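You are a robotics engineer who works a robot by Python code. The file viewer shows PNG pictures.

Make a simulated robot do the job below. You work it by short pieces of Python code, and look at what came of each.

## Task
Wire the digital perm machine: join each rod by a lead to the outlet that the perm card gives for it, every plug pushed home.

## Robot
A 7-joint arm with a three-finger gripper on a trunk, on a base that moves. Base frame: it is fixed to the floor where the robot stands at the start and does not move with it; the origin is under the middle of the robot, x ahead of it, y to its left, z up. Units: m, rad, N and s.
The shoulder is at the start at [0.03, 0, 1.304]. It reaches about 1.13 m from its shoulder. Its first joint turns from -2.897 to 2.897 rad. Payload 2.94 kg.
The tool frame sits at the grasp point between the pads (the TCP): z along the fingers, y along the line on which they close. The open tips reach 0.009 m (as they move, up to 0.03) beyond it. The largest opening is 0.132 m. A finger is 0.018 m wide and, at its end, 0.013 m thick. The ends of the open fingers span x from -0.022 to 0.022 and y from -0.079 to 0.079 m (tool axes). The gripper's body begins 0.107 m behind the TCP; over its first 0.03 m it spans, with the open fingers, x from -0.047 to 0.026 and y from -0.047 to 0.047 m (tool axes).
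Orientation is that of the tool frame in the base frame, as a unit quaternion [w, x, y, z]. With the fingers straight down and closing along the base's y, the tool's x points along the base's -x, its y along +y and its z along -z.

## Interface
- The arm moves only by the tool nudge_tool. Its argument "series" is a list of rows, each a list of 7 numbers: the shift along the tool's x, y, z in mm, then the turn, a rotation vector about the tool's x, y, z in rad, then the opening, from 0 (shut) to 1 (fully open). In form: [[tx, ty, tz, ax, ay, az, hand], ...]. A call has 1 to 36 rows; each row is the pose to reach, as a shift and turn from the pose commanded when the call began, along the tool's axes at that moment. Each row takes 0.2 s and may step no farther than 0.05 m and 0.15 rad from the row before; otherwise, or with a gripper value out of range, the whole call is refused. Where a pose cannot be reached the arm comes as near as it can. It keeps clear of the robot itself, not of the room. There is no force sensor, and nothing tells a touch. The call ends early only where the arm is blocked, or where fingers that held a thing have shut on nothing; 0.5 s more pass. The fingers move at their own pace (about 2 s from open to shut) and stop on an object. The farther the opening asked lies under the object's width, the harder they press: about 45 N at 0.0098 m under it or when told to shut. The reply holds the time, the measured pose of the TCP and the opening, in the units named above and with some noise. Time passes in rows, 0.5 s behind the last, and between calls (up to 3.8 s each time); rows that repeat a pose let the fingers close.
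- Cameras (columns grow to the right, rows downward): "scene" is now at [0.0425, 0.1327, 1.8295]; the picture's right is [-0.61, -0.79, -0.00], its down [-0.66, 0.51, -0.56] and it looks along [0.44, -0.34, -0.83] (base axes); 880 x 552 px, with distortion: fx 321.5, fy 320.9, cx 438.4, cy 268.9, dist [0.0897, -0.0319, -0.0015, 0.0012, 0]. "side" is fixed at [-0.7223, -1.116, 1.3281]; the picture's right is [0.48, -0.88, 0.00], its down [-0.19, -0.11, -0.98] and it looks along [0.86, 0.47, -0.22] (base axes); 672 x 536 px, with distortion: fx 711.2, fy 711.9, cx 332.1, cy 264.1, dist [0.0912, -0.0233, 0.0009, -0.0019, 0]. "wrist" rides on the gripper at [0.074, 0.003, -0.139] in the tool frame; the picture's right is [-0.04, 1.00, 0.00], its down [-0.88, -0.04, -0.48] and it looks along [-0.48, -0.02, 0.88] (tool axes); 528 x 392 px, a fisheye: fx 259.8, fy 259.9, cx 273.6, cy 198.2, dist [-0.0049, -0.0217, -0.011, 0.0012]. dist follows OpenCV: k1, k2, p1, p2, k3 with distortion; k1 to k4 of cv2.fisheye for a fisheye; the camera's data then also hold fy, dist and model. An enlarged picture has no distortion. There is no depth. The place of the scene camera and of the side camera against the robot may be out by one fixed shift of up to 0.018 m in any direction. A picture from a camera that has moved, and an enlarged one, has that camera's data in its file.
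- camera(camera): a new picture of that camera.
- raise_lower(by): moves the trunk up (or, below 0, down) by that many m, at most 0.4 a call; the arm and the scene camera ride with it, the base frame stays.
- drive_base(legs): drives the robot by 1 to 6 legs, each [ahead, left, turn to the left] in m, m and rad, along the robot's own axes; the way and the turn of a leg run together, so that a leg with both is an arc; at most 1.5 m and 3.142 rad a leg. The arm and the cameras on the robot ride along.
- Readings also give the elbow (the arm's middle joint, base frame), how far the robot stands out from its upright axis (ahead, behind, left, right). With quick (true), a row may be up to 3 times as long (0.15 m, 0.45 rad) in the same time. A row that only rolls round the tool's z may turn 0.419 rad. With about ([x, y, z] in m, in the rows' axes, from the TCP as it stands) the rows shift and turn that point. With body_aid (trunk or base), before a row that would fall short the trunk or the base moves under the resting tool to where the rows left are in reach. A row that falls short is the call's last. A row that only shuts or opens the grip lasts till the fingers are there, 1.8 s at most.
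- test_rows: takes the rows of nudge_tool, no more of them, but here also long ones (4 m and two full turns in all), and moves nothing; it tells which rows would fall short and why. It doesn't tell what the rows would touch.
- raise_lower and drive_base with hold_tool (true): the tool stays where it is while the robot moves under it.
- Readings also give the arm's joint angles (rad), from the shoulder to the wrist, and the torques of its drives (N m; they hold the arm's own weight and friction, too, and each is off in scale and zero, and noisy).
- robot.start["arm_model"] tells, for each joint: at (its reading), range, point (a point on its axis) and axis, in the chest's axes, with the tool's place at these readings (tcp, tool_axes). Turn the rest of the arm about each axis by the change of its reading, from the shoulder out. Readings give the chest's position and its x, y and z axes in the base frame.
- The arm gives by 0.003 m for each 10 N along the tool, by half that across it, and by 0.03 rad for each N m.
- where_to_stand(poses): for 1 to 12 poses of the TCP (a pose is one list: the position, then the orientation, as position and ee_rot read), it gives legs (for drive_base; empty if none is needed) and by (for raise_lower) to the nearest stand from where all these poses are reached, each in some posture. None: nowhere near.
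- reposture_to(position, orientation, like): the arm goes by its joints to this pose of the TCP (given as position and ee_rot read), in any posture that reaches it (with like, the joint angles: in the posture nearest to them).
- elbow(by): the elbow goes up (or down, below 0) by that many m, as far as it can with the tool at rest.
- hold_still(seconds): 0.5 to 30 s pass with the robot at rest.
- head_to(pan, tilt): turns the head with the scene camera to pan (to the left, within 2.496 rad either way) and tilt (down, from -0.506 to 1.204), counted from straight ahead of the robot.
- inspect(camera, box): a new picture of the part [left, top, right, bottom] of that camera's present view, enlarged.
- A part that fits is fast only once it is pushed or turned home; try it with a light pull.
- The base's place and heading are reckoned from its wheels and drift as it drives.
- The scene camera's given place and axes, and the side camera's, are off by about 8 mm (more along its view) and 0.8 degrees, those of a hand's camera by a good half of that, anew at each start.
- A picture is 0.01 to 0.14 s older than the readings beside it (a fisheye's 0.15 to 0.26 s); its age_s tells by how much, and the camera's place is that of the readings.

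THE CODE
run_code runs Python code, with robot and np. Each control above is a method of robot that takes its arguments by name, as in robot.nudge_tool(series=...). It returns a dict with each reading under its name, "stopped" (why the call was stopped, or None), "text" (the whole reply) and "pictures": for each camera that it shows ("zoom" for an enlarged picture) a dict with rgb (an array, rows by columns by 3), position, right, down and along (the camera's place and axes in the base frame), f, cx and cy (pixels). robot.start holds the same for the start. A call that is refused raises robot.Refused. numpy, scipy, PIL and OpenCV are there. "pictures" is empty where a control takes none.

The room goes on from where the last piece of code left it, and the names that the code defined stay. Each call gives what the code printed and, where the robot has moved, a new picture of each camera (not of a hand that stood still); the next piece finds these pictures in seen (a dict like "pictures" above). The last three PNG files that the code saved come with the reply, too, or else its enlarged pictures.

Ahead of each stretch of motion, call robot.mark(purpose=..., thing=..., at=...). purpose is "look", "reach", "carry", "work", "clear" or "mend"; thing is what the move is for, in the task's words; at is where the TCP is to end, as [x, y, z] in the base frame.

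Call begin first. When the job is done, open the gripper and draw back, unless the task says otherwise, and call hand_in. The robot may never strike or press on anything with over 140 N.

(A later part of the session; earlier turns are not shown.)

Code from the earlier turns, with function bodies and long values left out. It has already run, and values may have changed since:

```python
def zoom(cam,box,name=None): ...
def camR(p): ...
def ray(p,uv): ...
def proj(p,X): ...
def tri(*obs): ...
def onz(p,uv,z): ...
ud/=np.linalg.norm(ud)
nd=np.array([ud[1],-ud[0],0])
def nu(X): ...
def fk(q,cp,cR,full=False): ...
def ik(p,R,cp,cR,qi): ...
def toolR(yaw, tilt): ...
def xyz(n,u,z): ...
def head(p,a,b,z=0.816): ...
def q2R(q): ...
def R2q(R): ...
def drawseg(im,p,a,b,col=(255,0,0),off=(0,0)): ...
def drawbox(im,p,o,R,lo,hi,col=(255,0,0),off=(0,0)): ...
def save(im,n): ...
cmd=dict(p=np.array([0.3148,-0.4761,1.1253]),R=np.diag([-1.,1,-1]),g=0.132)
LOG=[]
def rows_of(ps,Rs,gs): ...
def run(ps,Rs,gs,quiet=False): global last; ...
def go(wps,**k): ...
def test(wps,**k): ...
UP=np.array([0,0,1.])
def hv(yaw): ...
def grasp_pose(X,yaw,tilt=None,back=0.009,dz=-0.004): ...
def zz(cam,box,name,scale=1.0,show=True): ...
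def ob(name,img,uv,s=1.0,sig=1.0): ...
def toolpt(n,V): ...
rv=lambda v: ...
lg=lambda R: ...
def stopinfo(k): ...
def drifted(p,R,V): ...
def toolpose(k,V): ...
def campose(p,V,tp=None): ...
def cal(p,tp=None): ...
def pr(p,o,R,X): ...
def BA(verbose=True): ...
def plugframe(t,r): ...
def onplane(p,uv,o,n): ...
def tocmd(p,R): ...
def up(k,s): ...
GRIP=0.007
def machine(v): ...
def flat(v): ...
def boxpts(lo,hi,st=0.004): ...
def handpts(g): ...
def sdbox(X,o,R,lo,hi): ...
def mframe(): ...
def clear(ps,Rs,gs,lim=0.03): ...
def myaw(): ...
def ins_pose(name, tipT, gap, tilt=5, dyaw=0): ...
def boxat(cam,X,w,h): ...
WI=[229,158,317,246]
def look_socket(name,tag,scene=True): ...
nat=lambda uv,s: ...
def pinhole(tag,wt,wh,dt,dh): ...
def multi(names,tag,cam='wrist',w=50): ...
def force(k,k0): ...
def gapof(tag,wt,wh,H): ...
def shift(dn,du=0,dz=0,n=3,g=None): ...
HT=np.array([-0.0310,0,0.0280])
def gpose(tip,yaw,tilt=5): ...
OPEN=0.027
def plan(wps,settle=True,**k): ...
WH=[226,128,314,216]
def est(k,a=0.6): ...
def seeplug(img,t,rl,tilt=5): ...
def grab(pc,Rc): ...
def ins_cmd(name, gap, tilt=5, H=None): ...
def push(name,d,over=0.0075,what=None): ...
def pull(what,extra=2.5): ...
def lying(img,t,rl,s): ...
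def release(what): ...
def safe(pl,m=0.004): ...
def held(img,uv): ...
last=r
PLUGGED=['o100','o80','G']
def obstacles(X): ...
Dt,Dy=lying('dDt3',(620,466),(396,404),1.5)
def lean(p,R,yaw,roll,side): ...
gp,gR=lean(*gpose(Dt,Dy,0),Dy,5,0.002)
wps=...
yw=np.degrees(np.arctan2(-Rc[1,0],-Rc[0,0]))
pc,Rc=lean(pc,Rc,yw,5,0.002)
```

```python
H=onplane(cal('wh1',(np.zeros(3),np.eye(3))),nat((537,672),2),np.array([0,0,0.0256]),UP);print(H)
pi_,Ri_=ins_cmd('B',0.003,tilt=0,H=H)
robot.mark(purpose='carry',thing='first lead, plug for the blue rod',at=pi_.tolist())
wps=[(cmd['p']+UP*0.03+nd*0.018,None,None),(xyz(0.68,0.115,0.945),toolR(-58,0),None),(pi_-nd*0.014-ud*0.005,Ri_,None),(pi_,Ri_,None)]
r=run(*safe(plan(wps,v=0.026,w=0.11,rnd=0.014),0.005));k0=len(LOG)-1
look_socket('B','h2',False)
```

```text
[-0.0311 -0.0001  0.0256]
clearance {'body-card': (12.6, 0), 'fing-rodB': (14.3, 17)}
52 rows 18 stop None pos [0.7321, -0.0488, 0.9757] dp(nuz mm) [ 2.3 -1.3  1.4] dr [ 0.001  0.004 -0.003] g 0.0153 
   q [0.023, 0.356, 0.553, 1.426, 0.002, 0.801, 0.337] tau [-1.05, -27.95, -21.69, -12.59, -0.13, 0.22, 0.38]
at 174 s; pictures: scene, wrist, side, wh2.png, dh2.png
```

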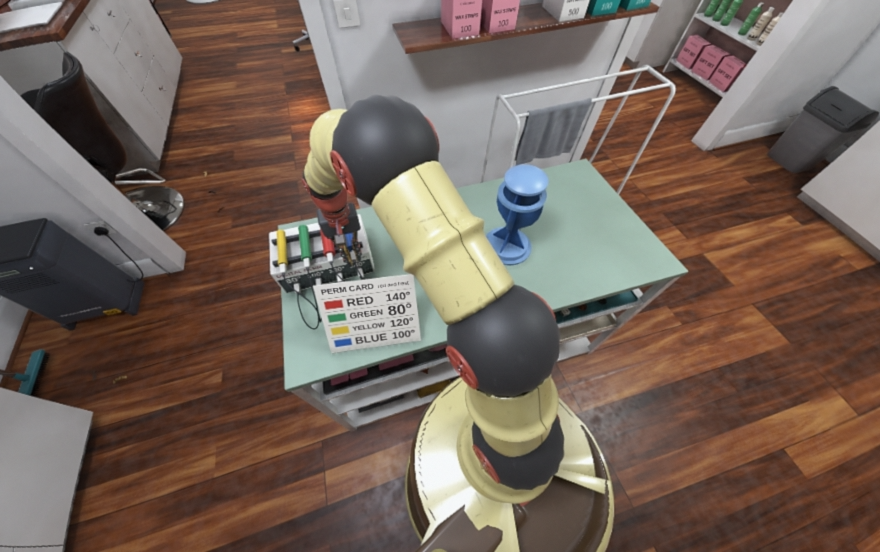

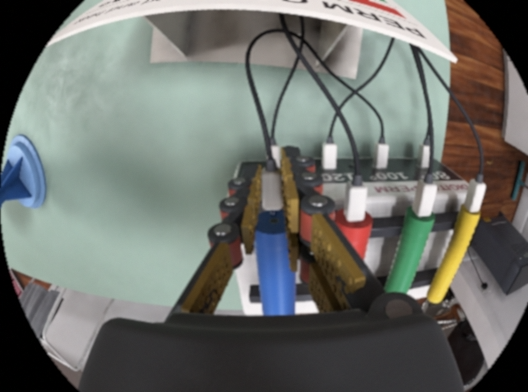

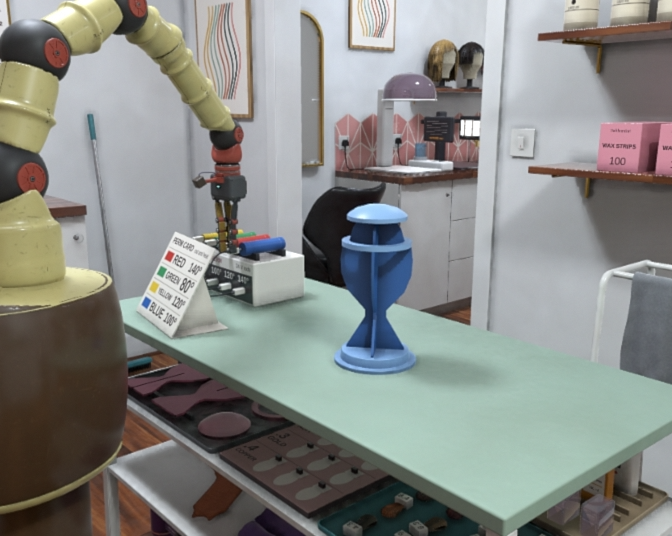

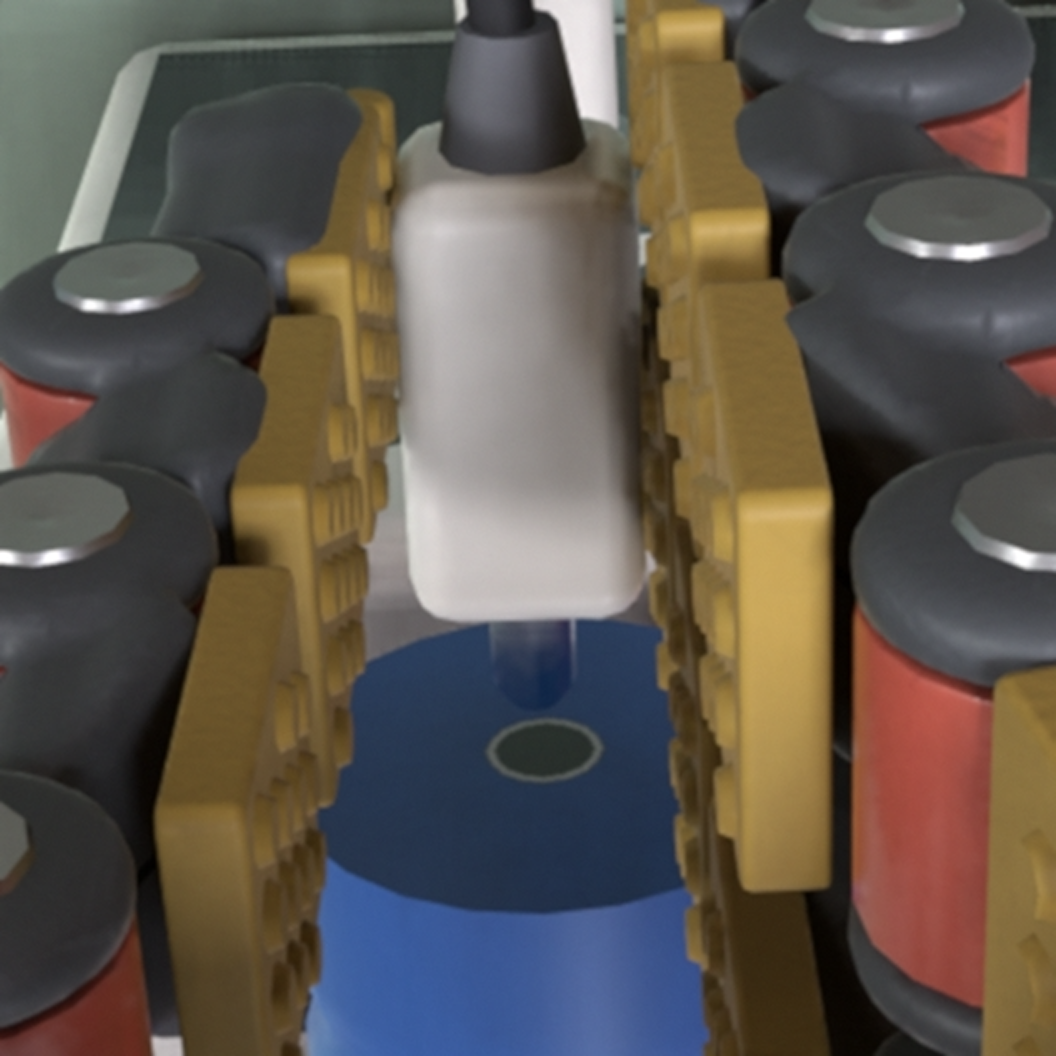

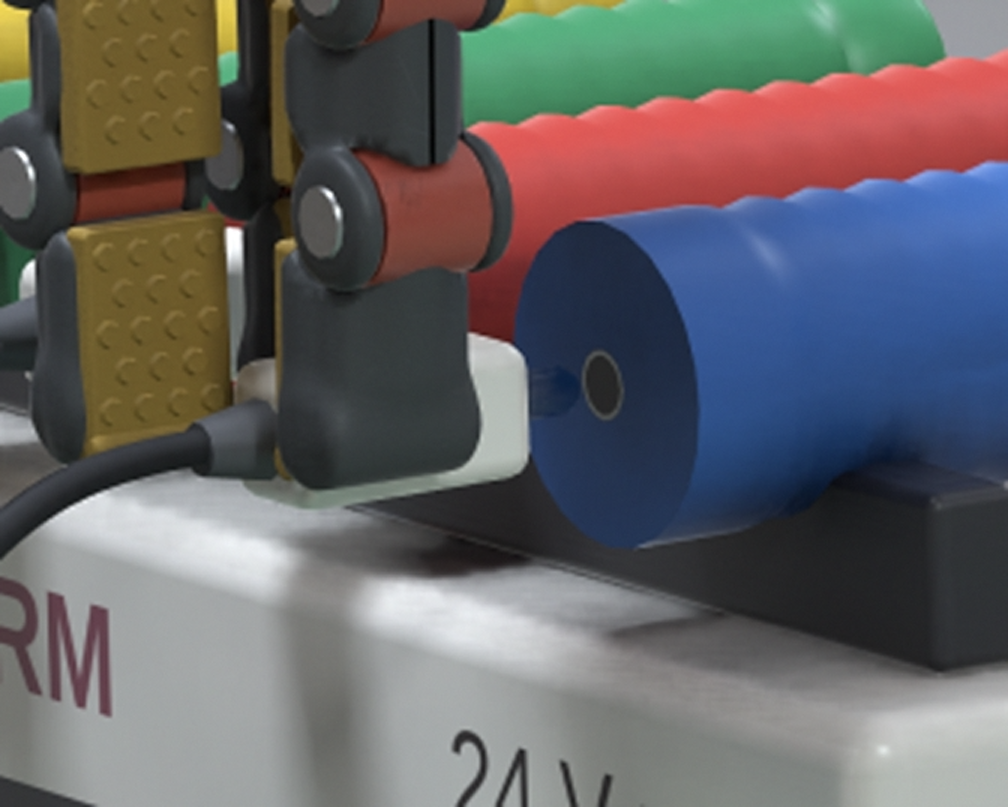

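```python
d=pinhole('h2',(534,672),(545,750),(556,390),(602,384))*1000
assert abs(d[1])<3 and abs(d[2])<3
r=push('B',d,over=0.0075,what='plug into the blue rod')
look_socket('B','h3',False)
```

```text
hole - pin centre (n,u,z mm) [ 6.3383  0.4507 -0.1892] [0.0003, 0.0003] [0.0002, 0.0002] tip in tool [-0.0314 -0.0003  0.0261]
53 rows 9 stop None pos [0.7462, -0.0521, 0.9762] dp(nuz mm) [-4.7  0.2  2.1] dr [ 0.008  0.017 -0.001] g 0.0153 
   q [0.035, 0.408, 0.529, 1.37, 0.01, 0.846, 0.318] tau [4.29, -29.63, -25.18, -18.83, -1.54, -3.87, 0.39]
force [15.5 -2.1 -3.8]
at 176 s; pictures: scene, wrist, side, wh3.png, dh3.png
```

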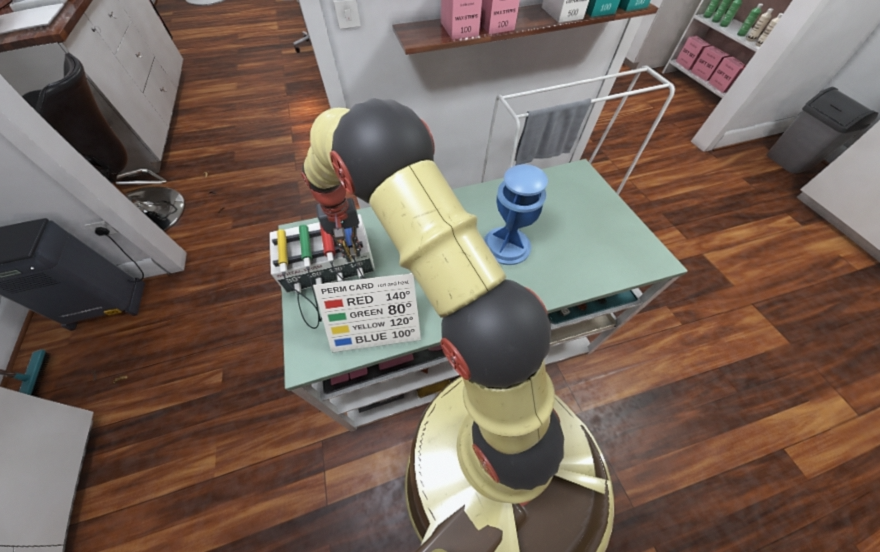

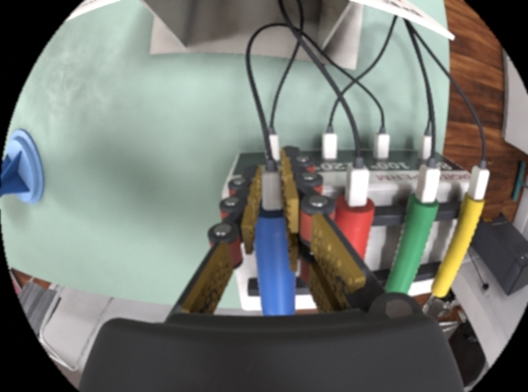

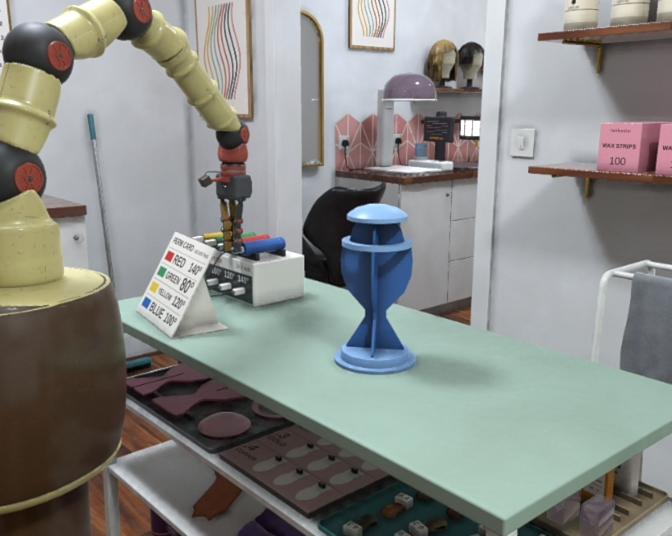

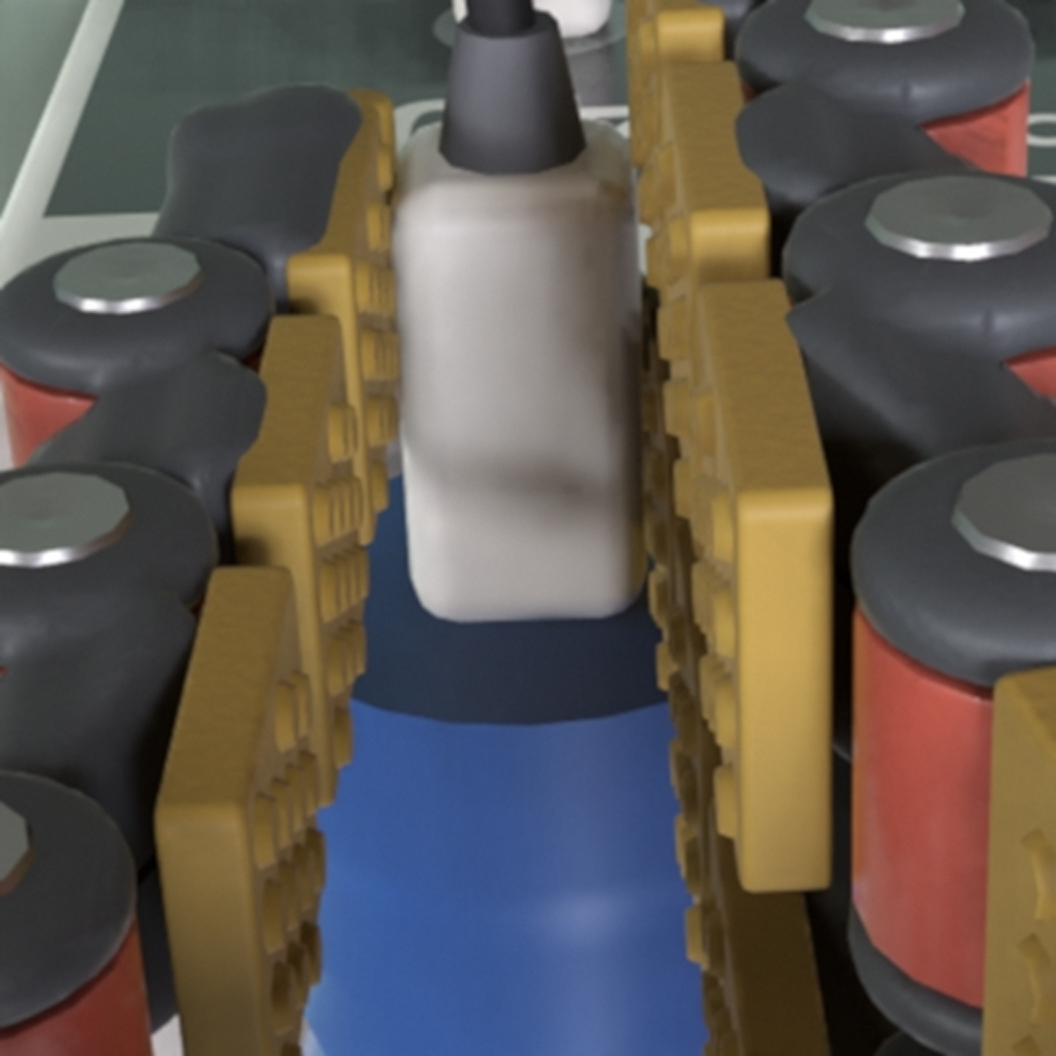

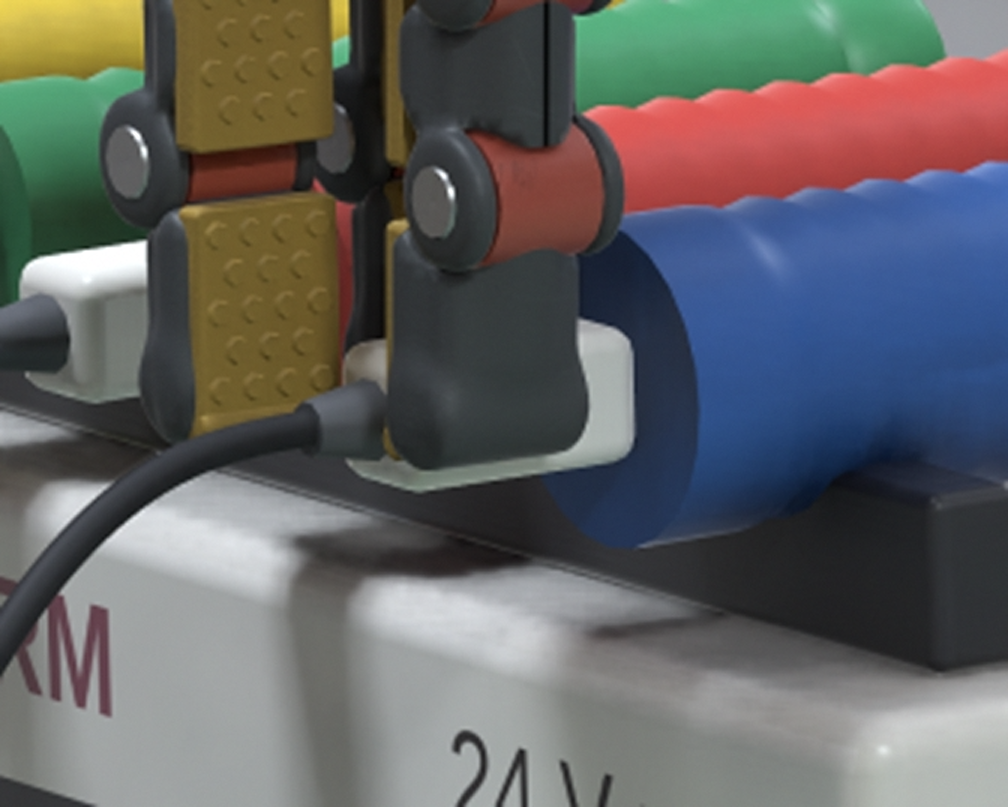

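```python
h=pull('plug in the blue rod',2.5)
zz('wrist',WI,'wh4',1)
assert h>1.2 and force(len(LOG)-1,k0)[0]<-2
end=xyz(0.62,0.0,1.15)
robot.mark(purpose='clear',thing='plug in the blue rod',at=end.tolist())
run([cmd['p']],[cmd['R']],[OPEN])
wps=[(cmd['p']+UP*0.03-nd*0.004,None,OPEN),(cmd['p']+UP*0.08-nd*0.01-ud*0.01,None,0.03),(end,None,0.132)]
r=run(*safe(plan(wps,v=0.034),0.002))
zz('side',[180,215,310,320],'dEnd',1.5);zz('scene',[260,210,430,355],'sEnd',1.5)
```

```text
54 rows 4 stop None pos [0.7459, -0.052, 0.9758] dp(nuz mm) [4.5 0.1 1.7] dr [ 0.005  0.003 -0.003] g 0.0153 
   q [0.031, 0.387, 0.539, 1.391, 0.005, 0.822, 0.326] tau [-1.65, -28.66, -20.72, -12.34, -0.17, 0.51, 0.34]
over 7.0 held back mm 2.2 force [-1.  -0.3  0.3]
Traceback (most recent call last):
  File "code81", line 4, in <module>
    assert h>1.2 and force(len(LOG)-1,k0)[0]<-2
           ^^^^^^^^^^^^^^^^^^^^^^^^^^^^^^^^^^^^
AssertionError
at 177 s; pictures: scene, wrist, side, wh4.png
```

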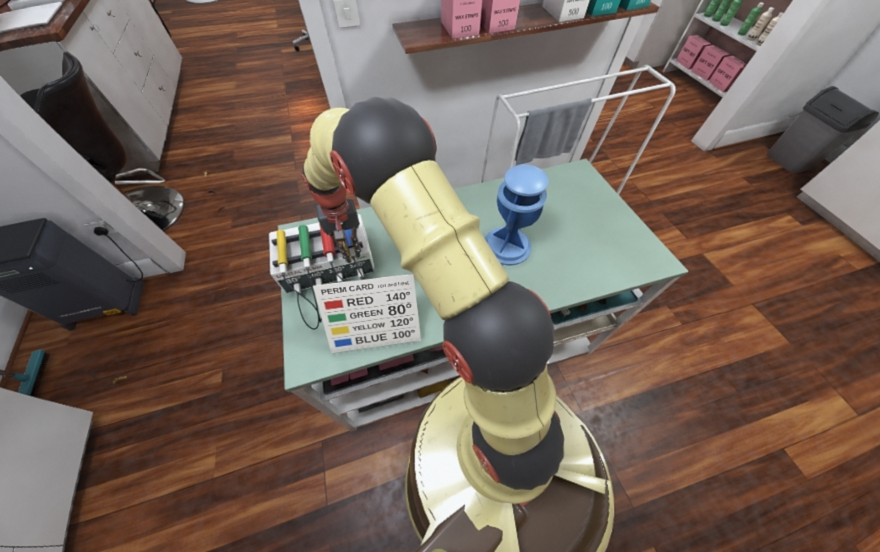

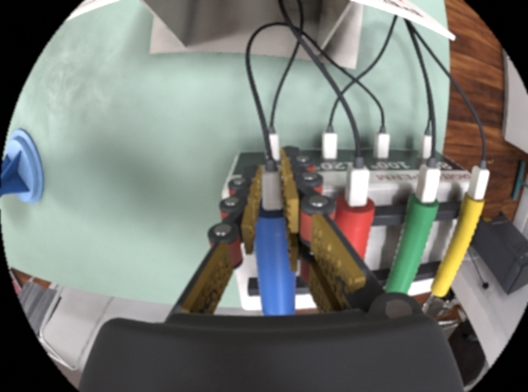

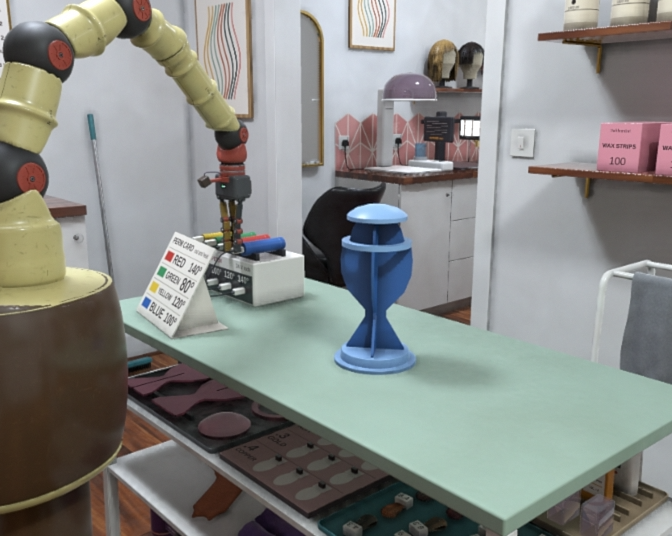

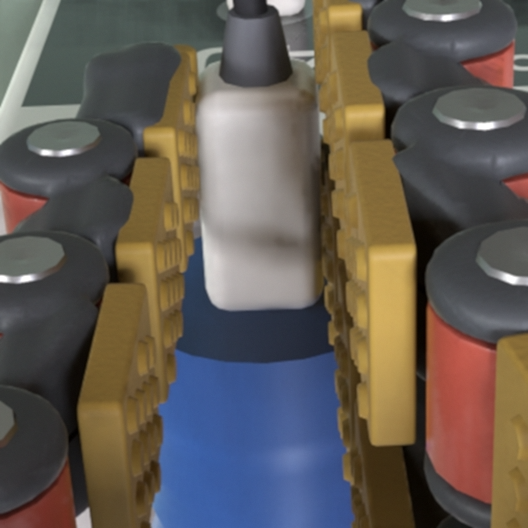

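```python
pa=np.array(last['position']);r=shift(-2,n=1);F_=force(len(LOG)-1,k0);mv=(np.array(r['position'])-pa)@nd*1000;print(F_,mv)
zz('wrist',WI,'wh5',1)
assert mv>-0.8 and F_[0]<-2.5
end=xyz(0.62,0.0,1.15)
robot.mark(purpose='clear',thing='plug in the blue rod',at=end.tolist())
run([cmd['p']],[cmd['R']],[OPEN])
wps=[(cmd['p']+UP*0.03-nd*0.004,None,OPEN),(cmd['p']+UP*0.08-nd*0.01-ud*0.01,None,0.03),(end,None,0.132)]
r=run(*safe(plan(wps,v=0.034),0.002))
zz('side',[180,215,310,320],'dEnd',1.5);zz('scene',[260,210,430,355],'sEnd',1.5)
```

```text
55 rows 1 stop None pos [0.7447, -0.0528, 0.9736] dp(nuz mm) [ 5.6 -1.1 -0.5] dr [ 0.    -0.002 -0.003] g 0.0153 
   q [0.028, 0.377, 0.543, 1.401, 0.0, 0.808, 0.332] tau [-1.49, -28.2, -19.13, -8.87, 0.24, 2.62, 0.35]
[-8.5 -1.2  2.6] -0.8527852097455146
Traceback (most recent call last):
  File "code82", line 4, in <module>
    assert mv>-0.8 and F_[0]<-2.5
           ^^^^^^^^^^^^^^^^^^^^^^
AssertionError
at 177 s; pictures: scene, wrist, side, wh5.png
```

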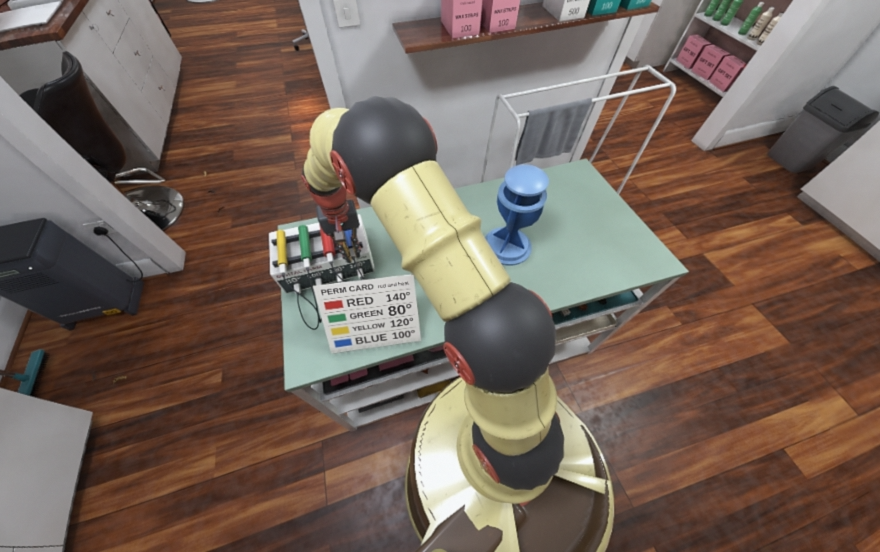

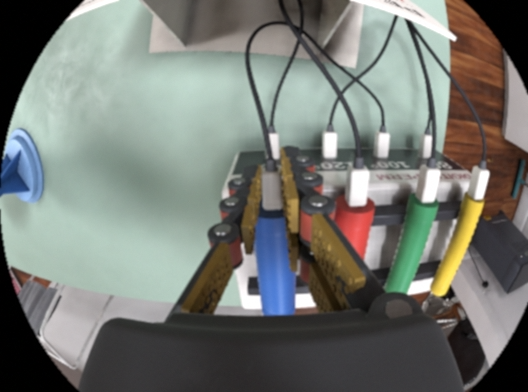

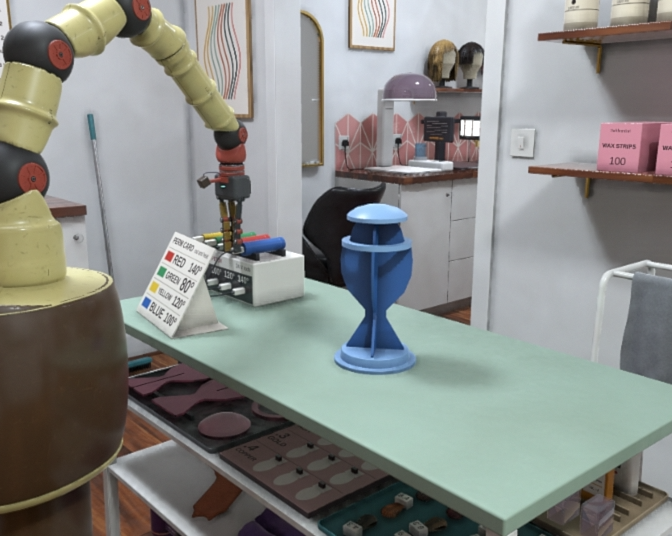

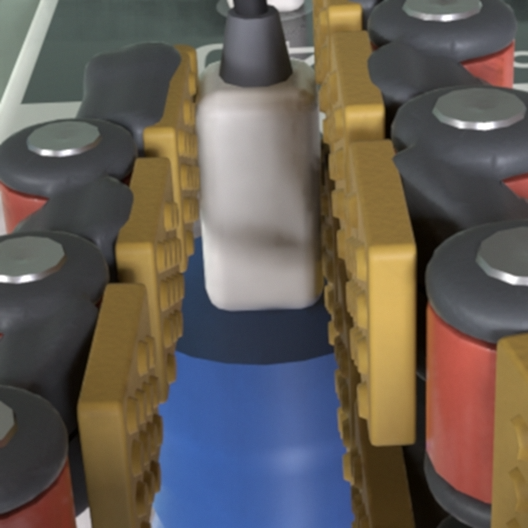

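```python
look_socket('B','h6',False)
```

```text
at 177 s; pictures: wh6.png, dh6.png
```

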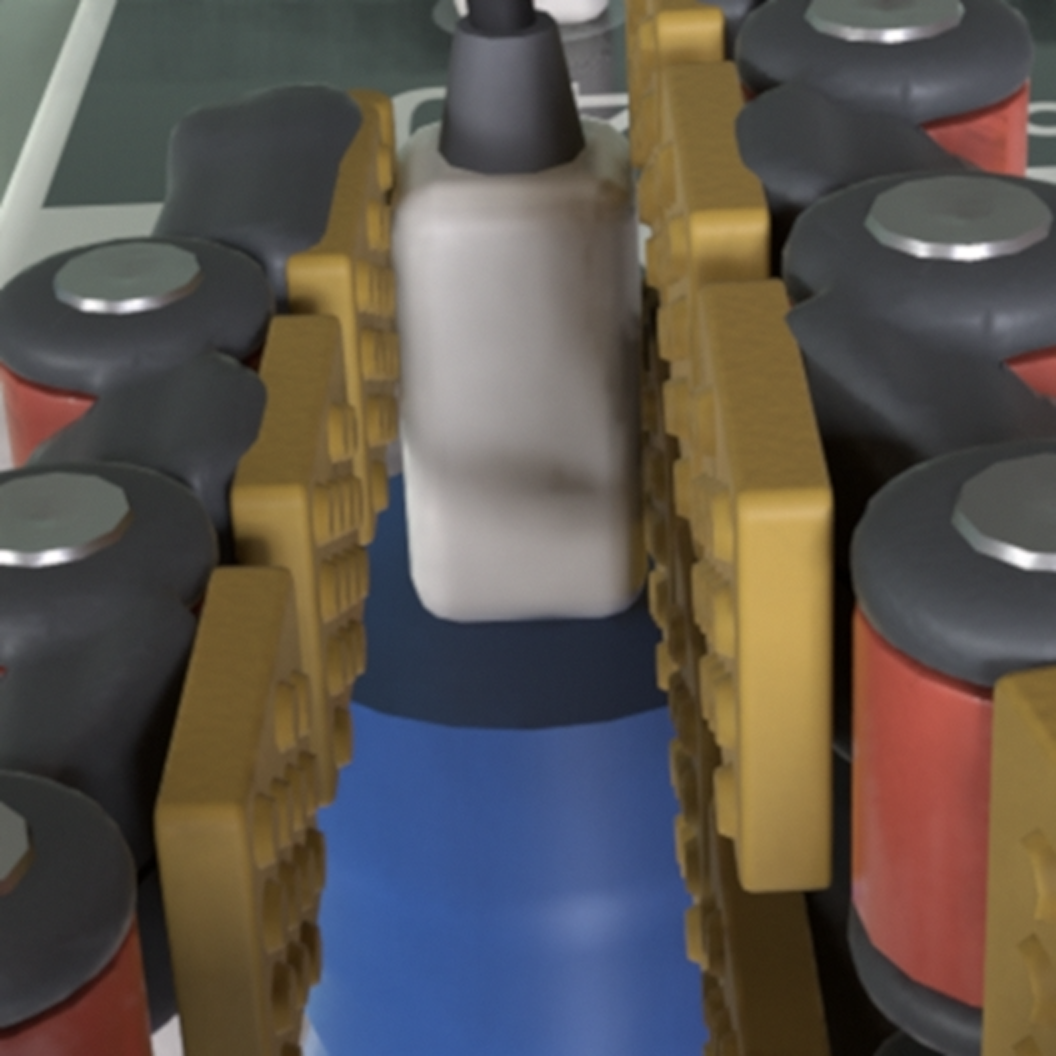

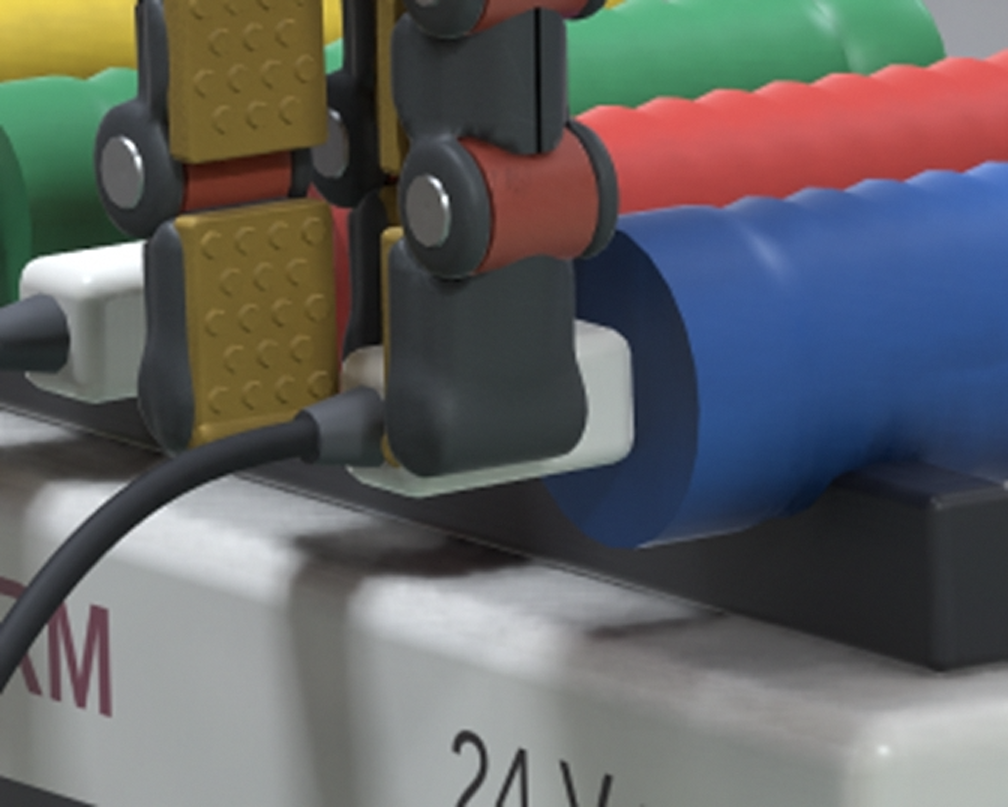

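```python
end=xyz(0.62,0.0,1.15)
robot.mark(purpose='clear',thing='plug in the blue rod',at=end.tolist())
pe=cmd['p']+mframe()[:,0]*0.002
run([pe,pe],[cmd['R']]*2,[GRIP,OPEN])
wps=[(cmd['p']+UP*0.03-nd*0.004,None,OPEN),(cmd['p']+UP*0.08-nd*0.01-ud*0.01,None,0.03),(end,None,0.132)]
r=run(*safe(plan(wps,v=0.034),0.002))
zz('side',[180,215,310,320],'dEnd',1.5);zz('scene',[260,210,430,355],'sEnd',1.5);zz('scene',[270,245,375,300],'sEnd2',1.5)
```

```text
56 rows 2 stop None pos [0.7422, -0.0508, 0.9756] dp(nuz mm) [ 0.6 -0.   1.5] dr [ 0.    -0.002 -0.003] g 0.0271 
   q [0.028, 0.379, 0.543, 1.4, 0.0, 0.81, 0.332] tau [-1.58, -29.13, -21.17, -12.03, -0.19, 0.07, 0.31]
clearance {'fing-rodB': (4.9, 0)}
57 rows 13 stop None pos [0.5834, -0.213, 1.1515] dp(nuz mm) [1.1 0.  1.5] dr [0.001 0.002 0.001] g 0.1317 
   q [0.37, -0.052, 0.476, 1.688, 0.0, 1.026, -0.014] tau [-1.57, -19.08, -18.56, -13.46, -0.02, 0.18, 0.3]
at 182 s; pictures: scene, wrist, side, dEnd.png, sEnd.png, sEnd2.png
```

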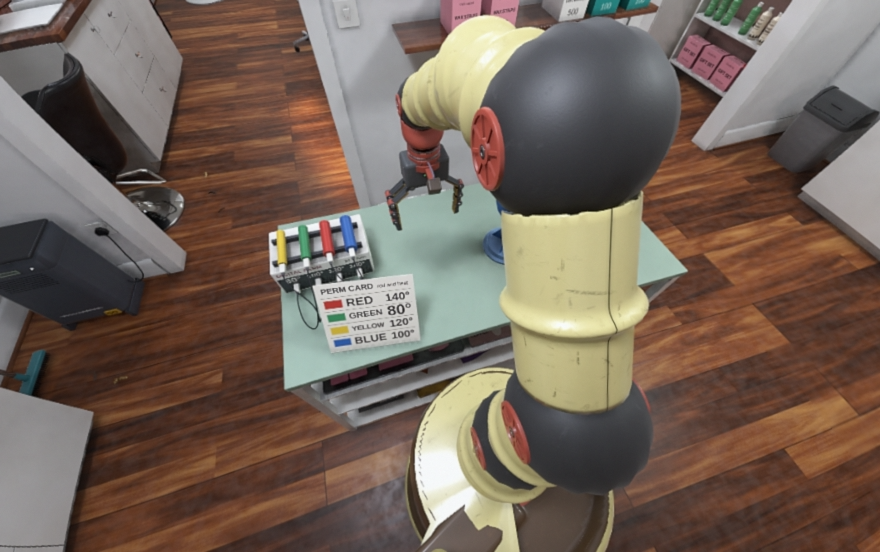

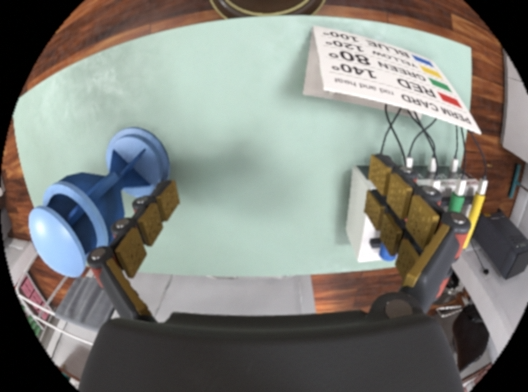

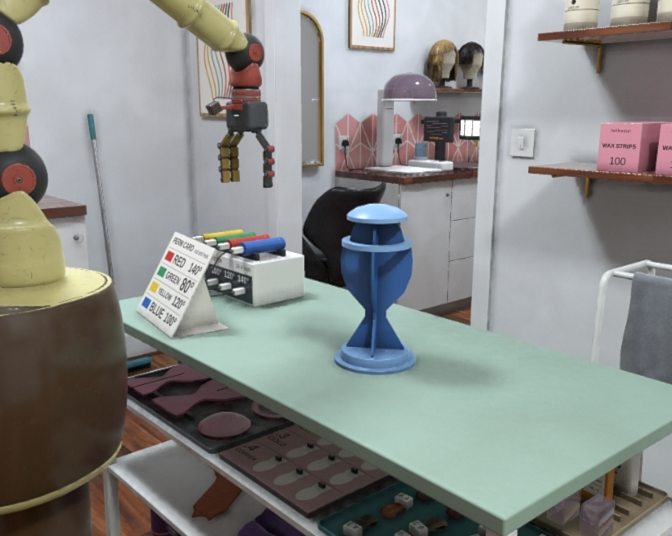

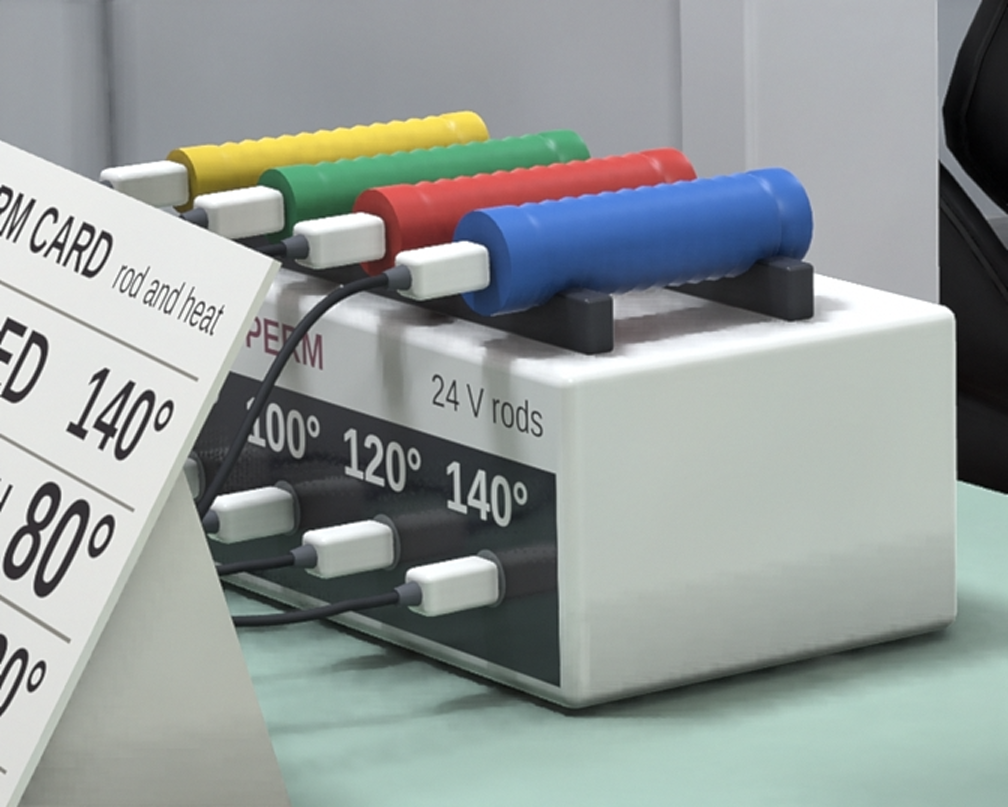

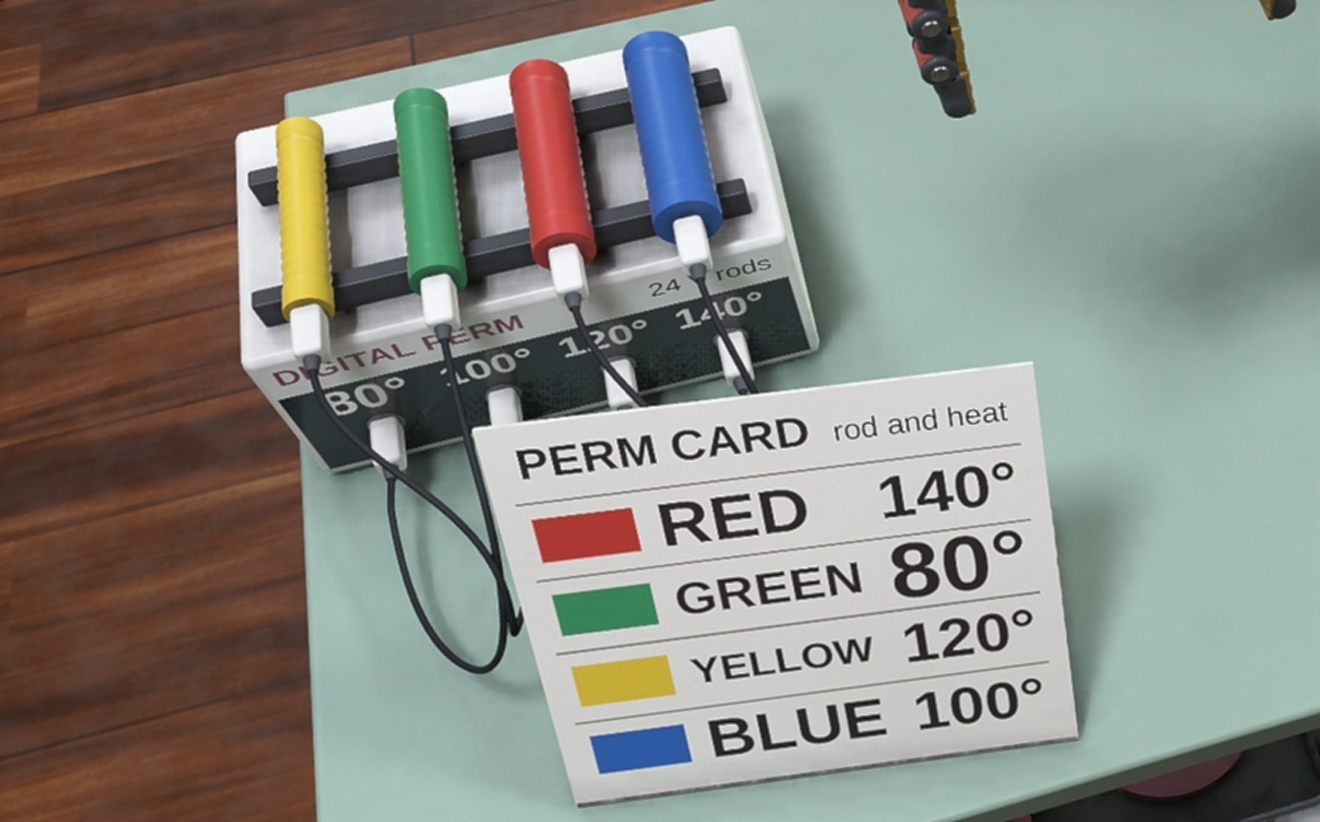

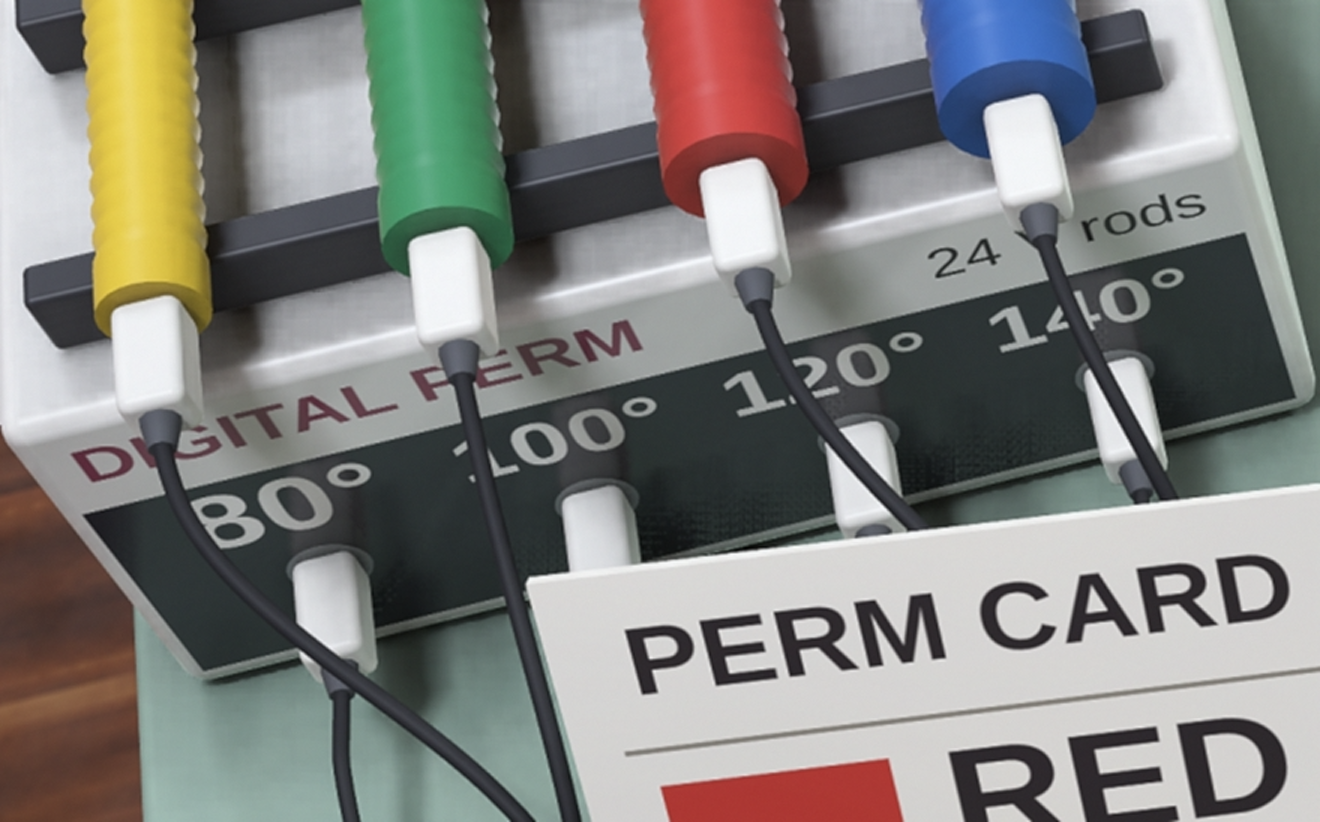

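Request:
hand_in()

```text
Handed in.
```

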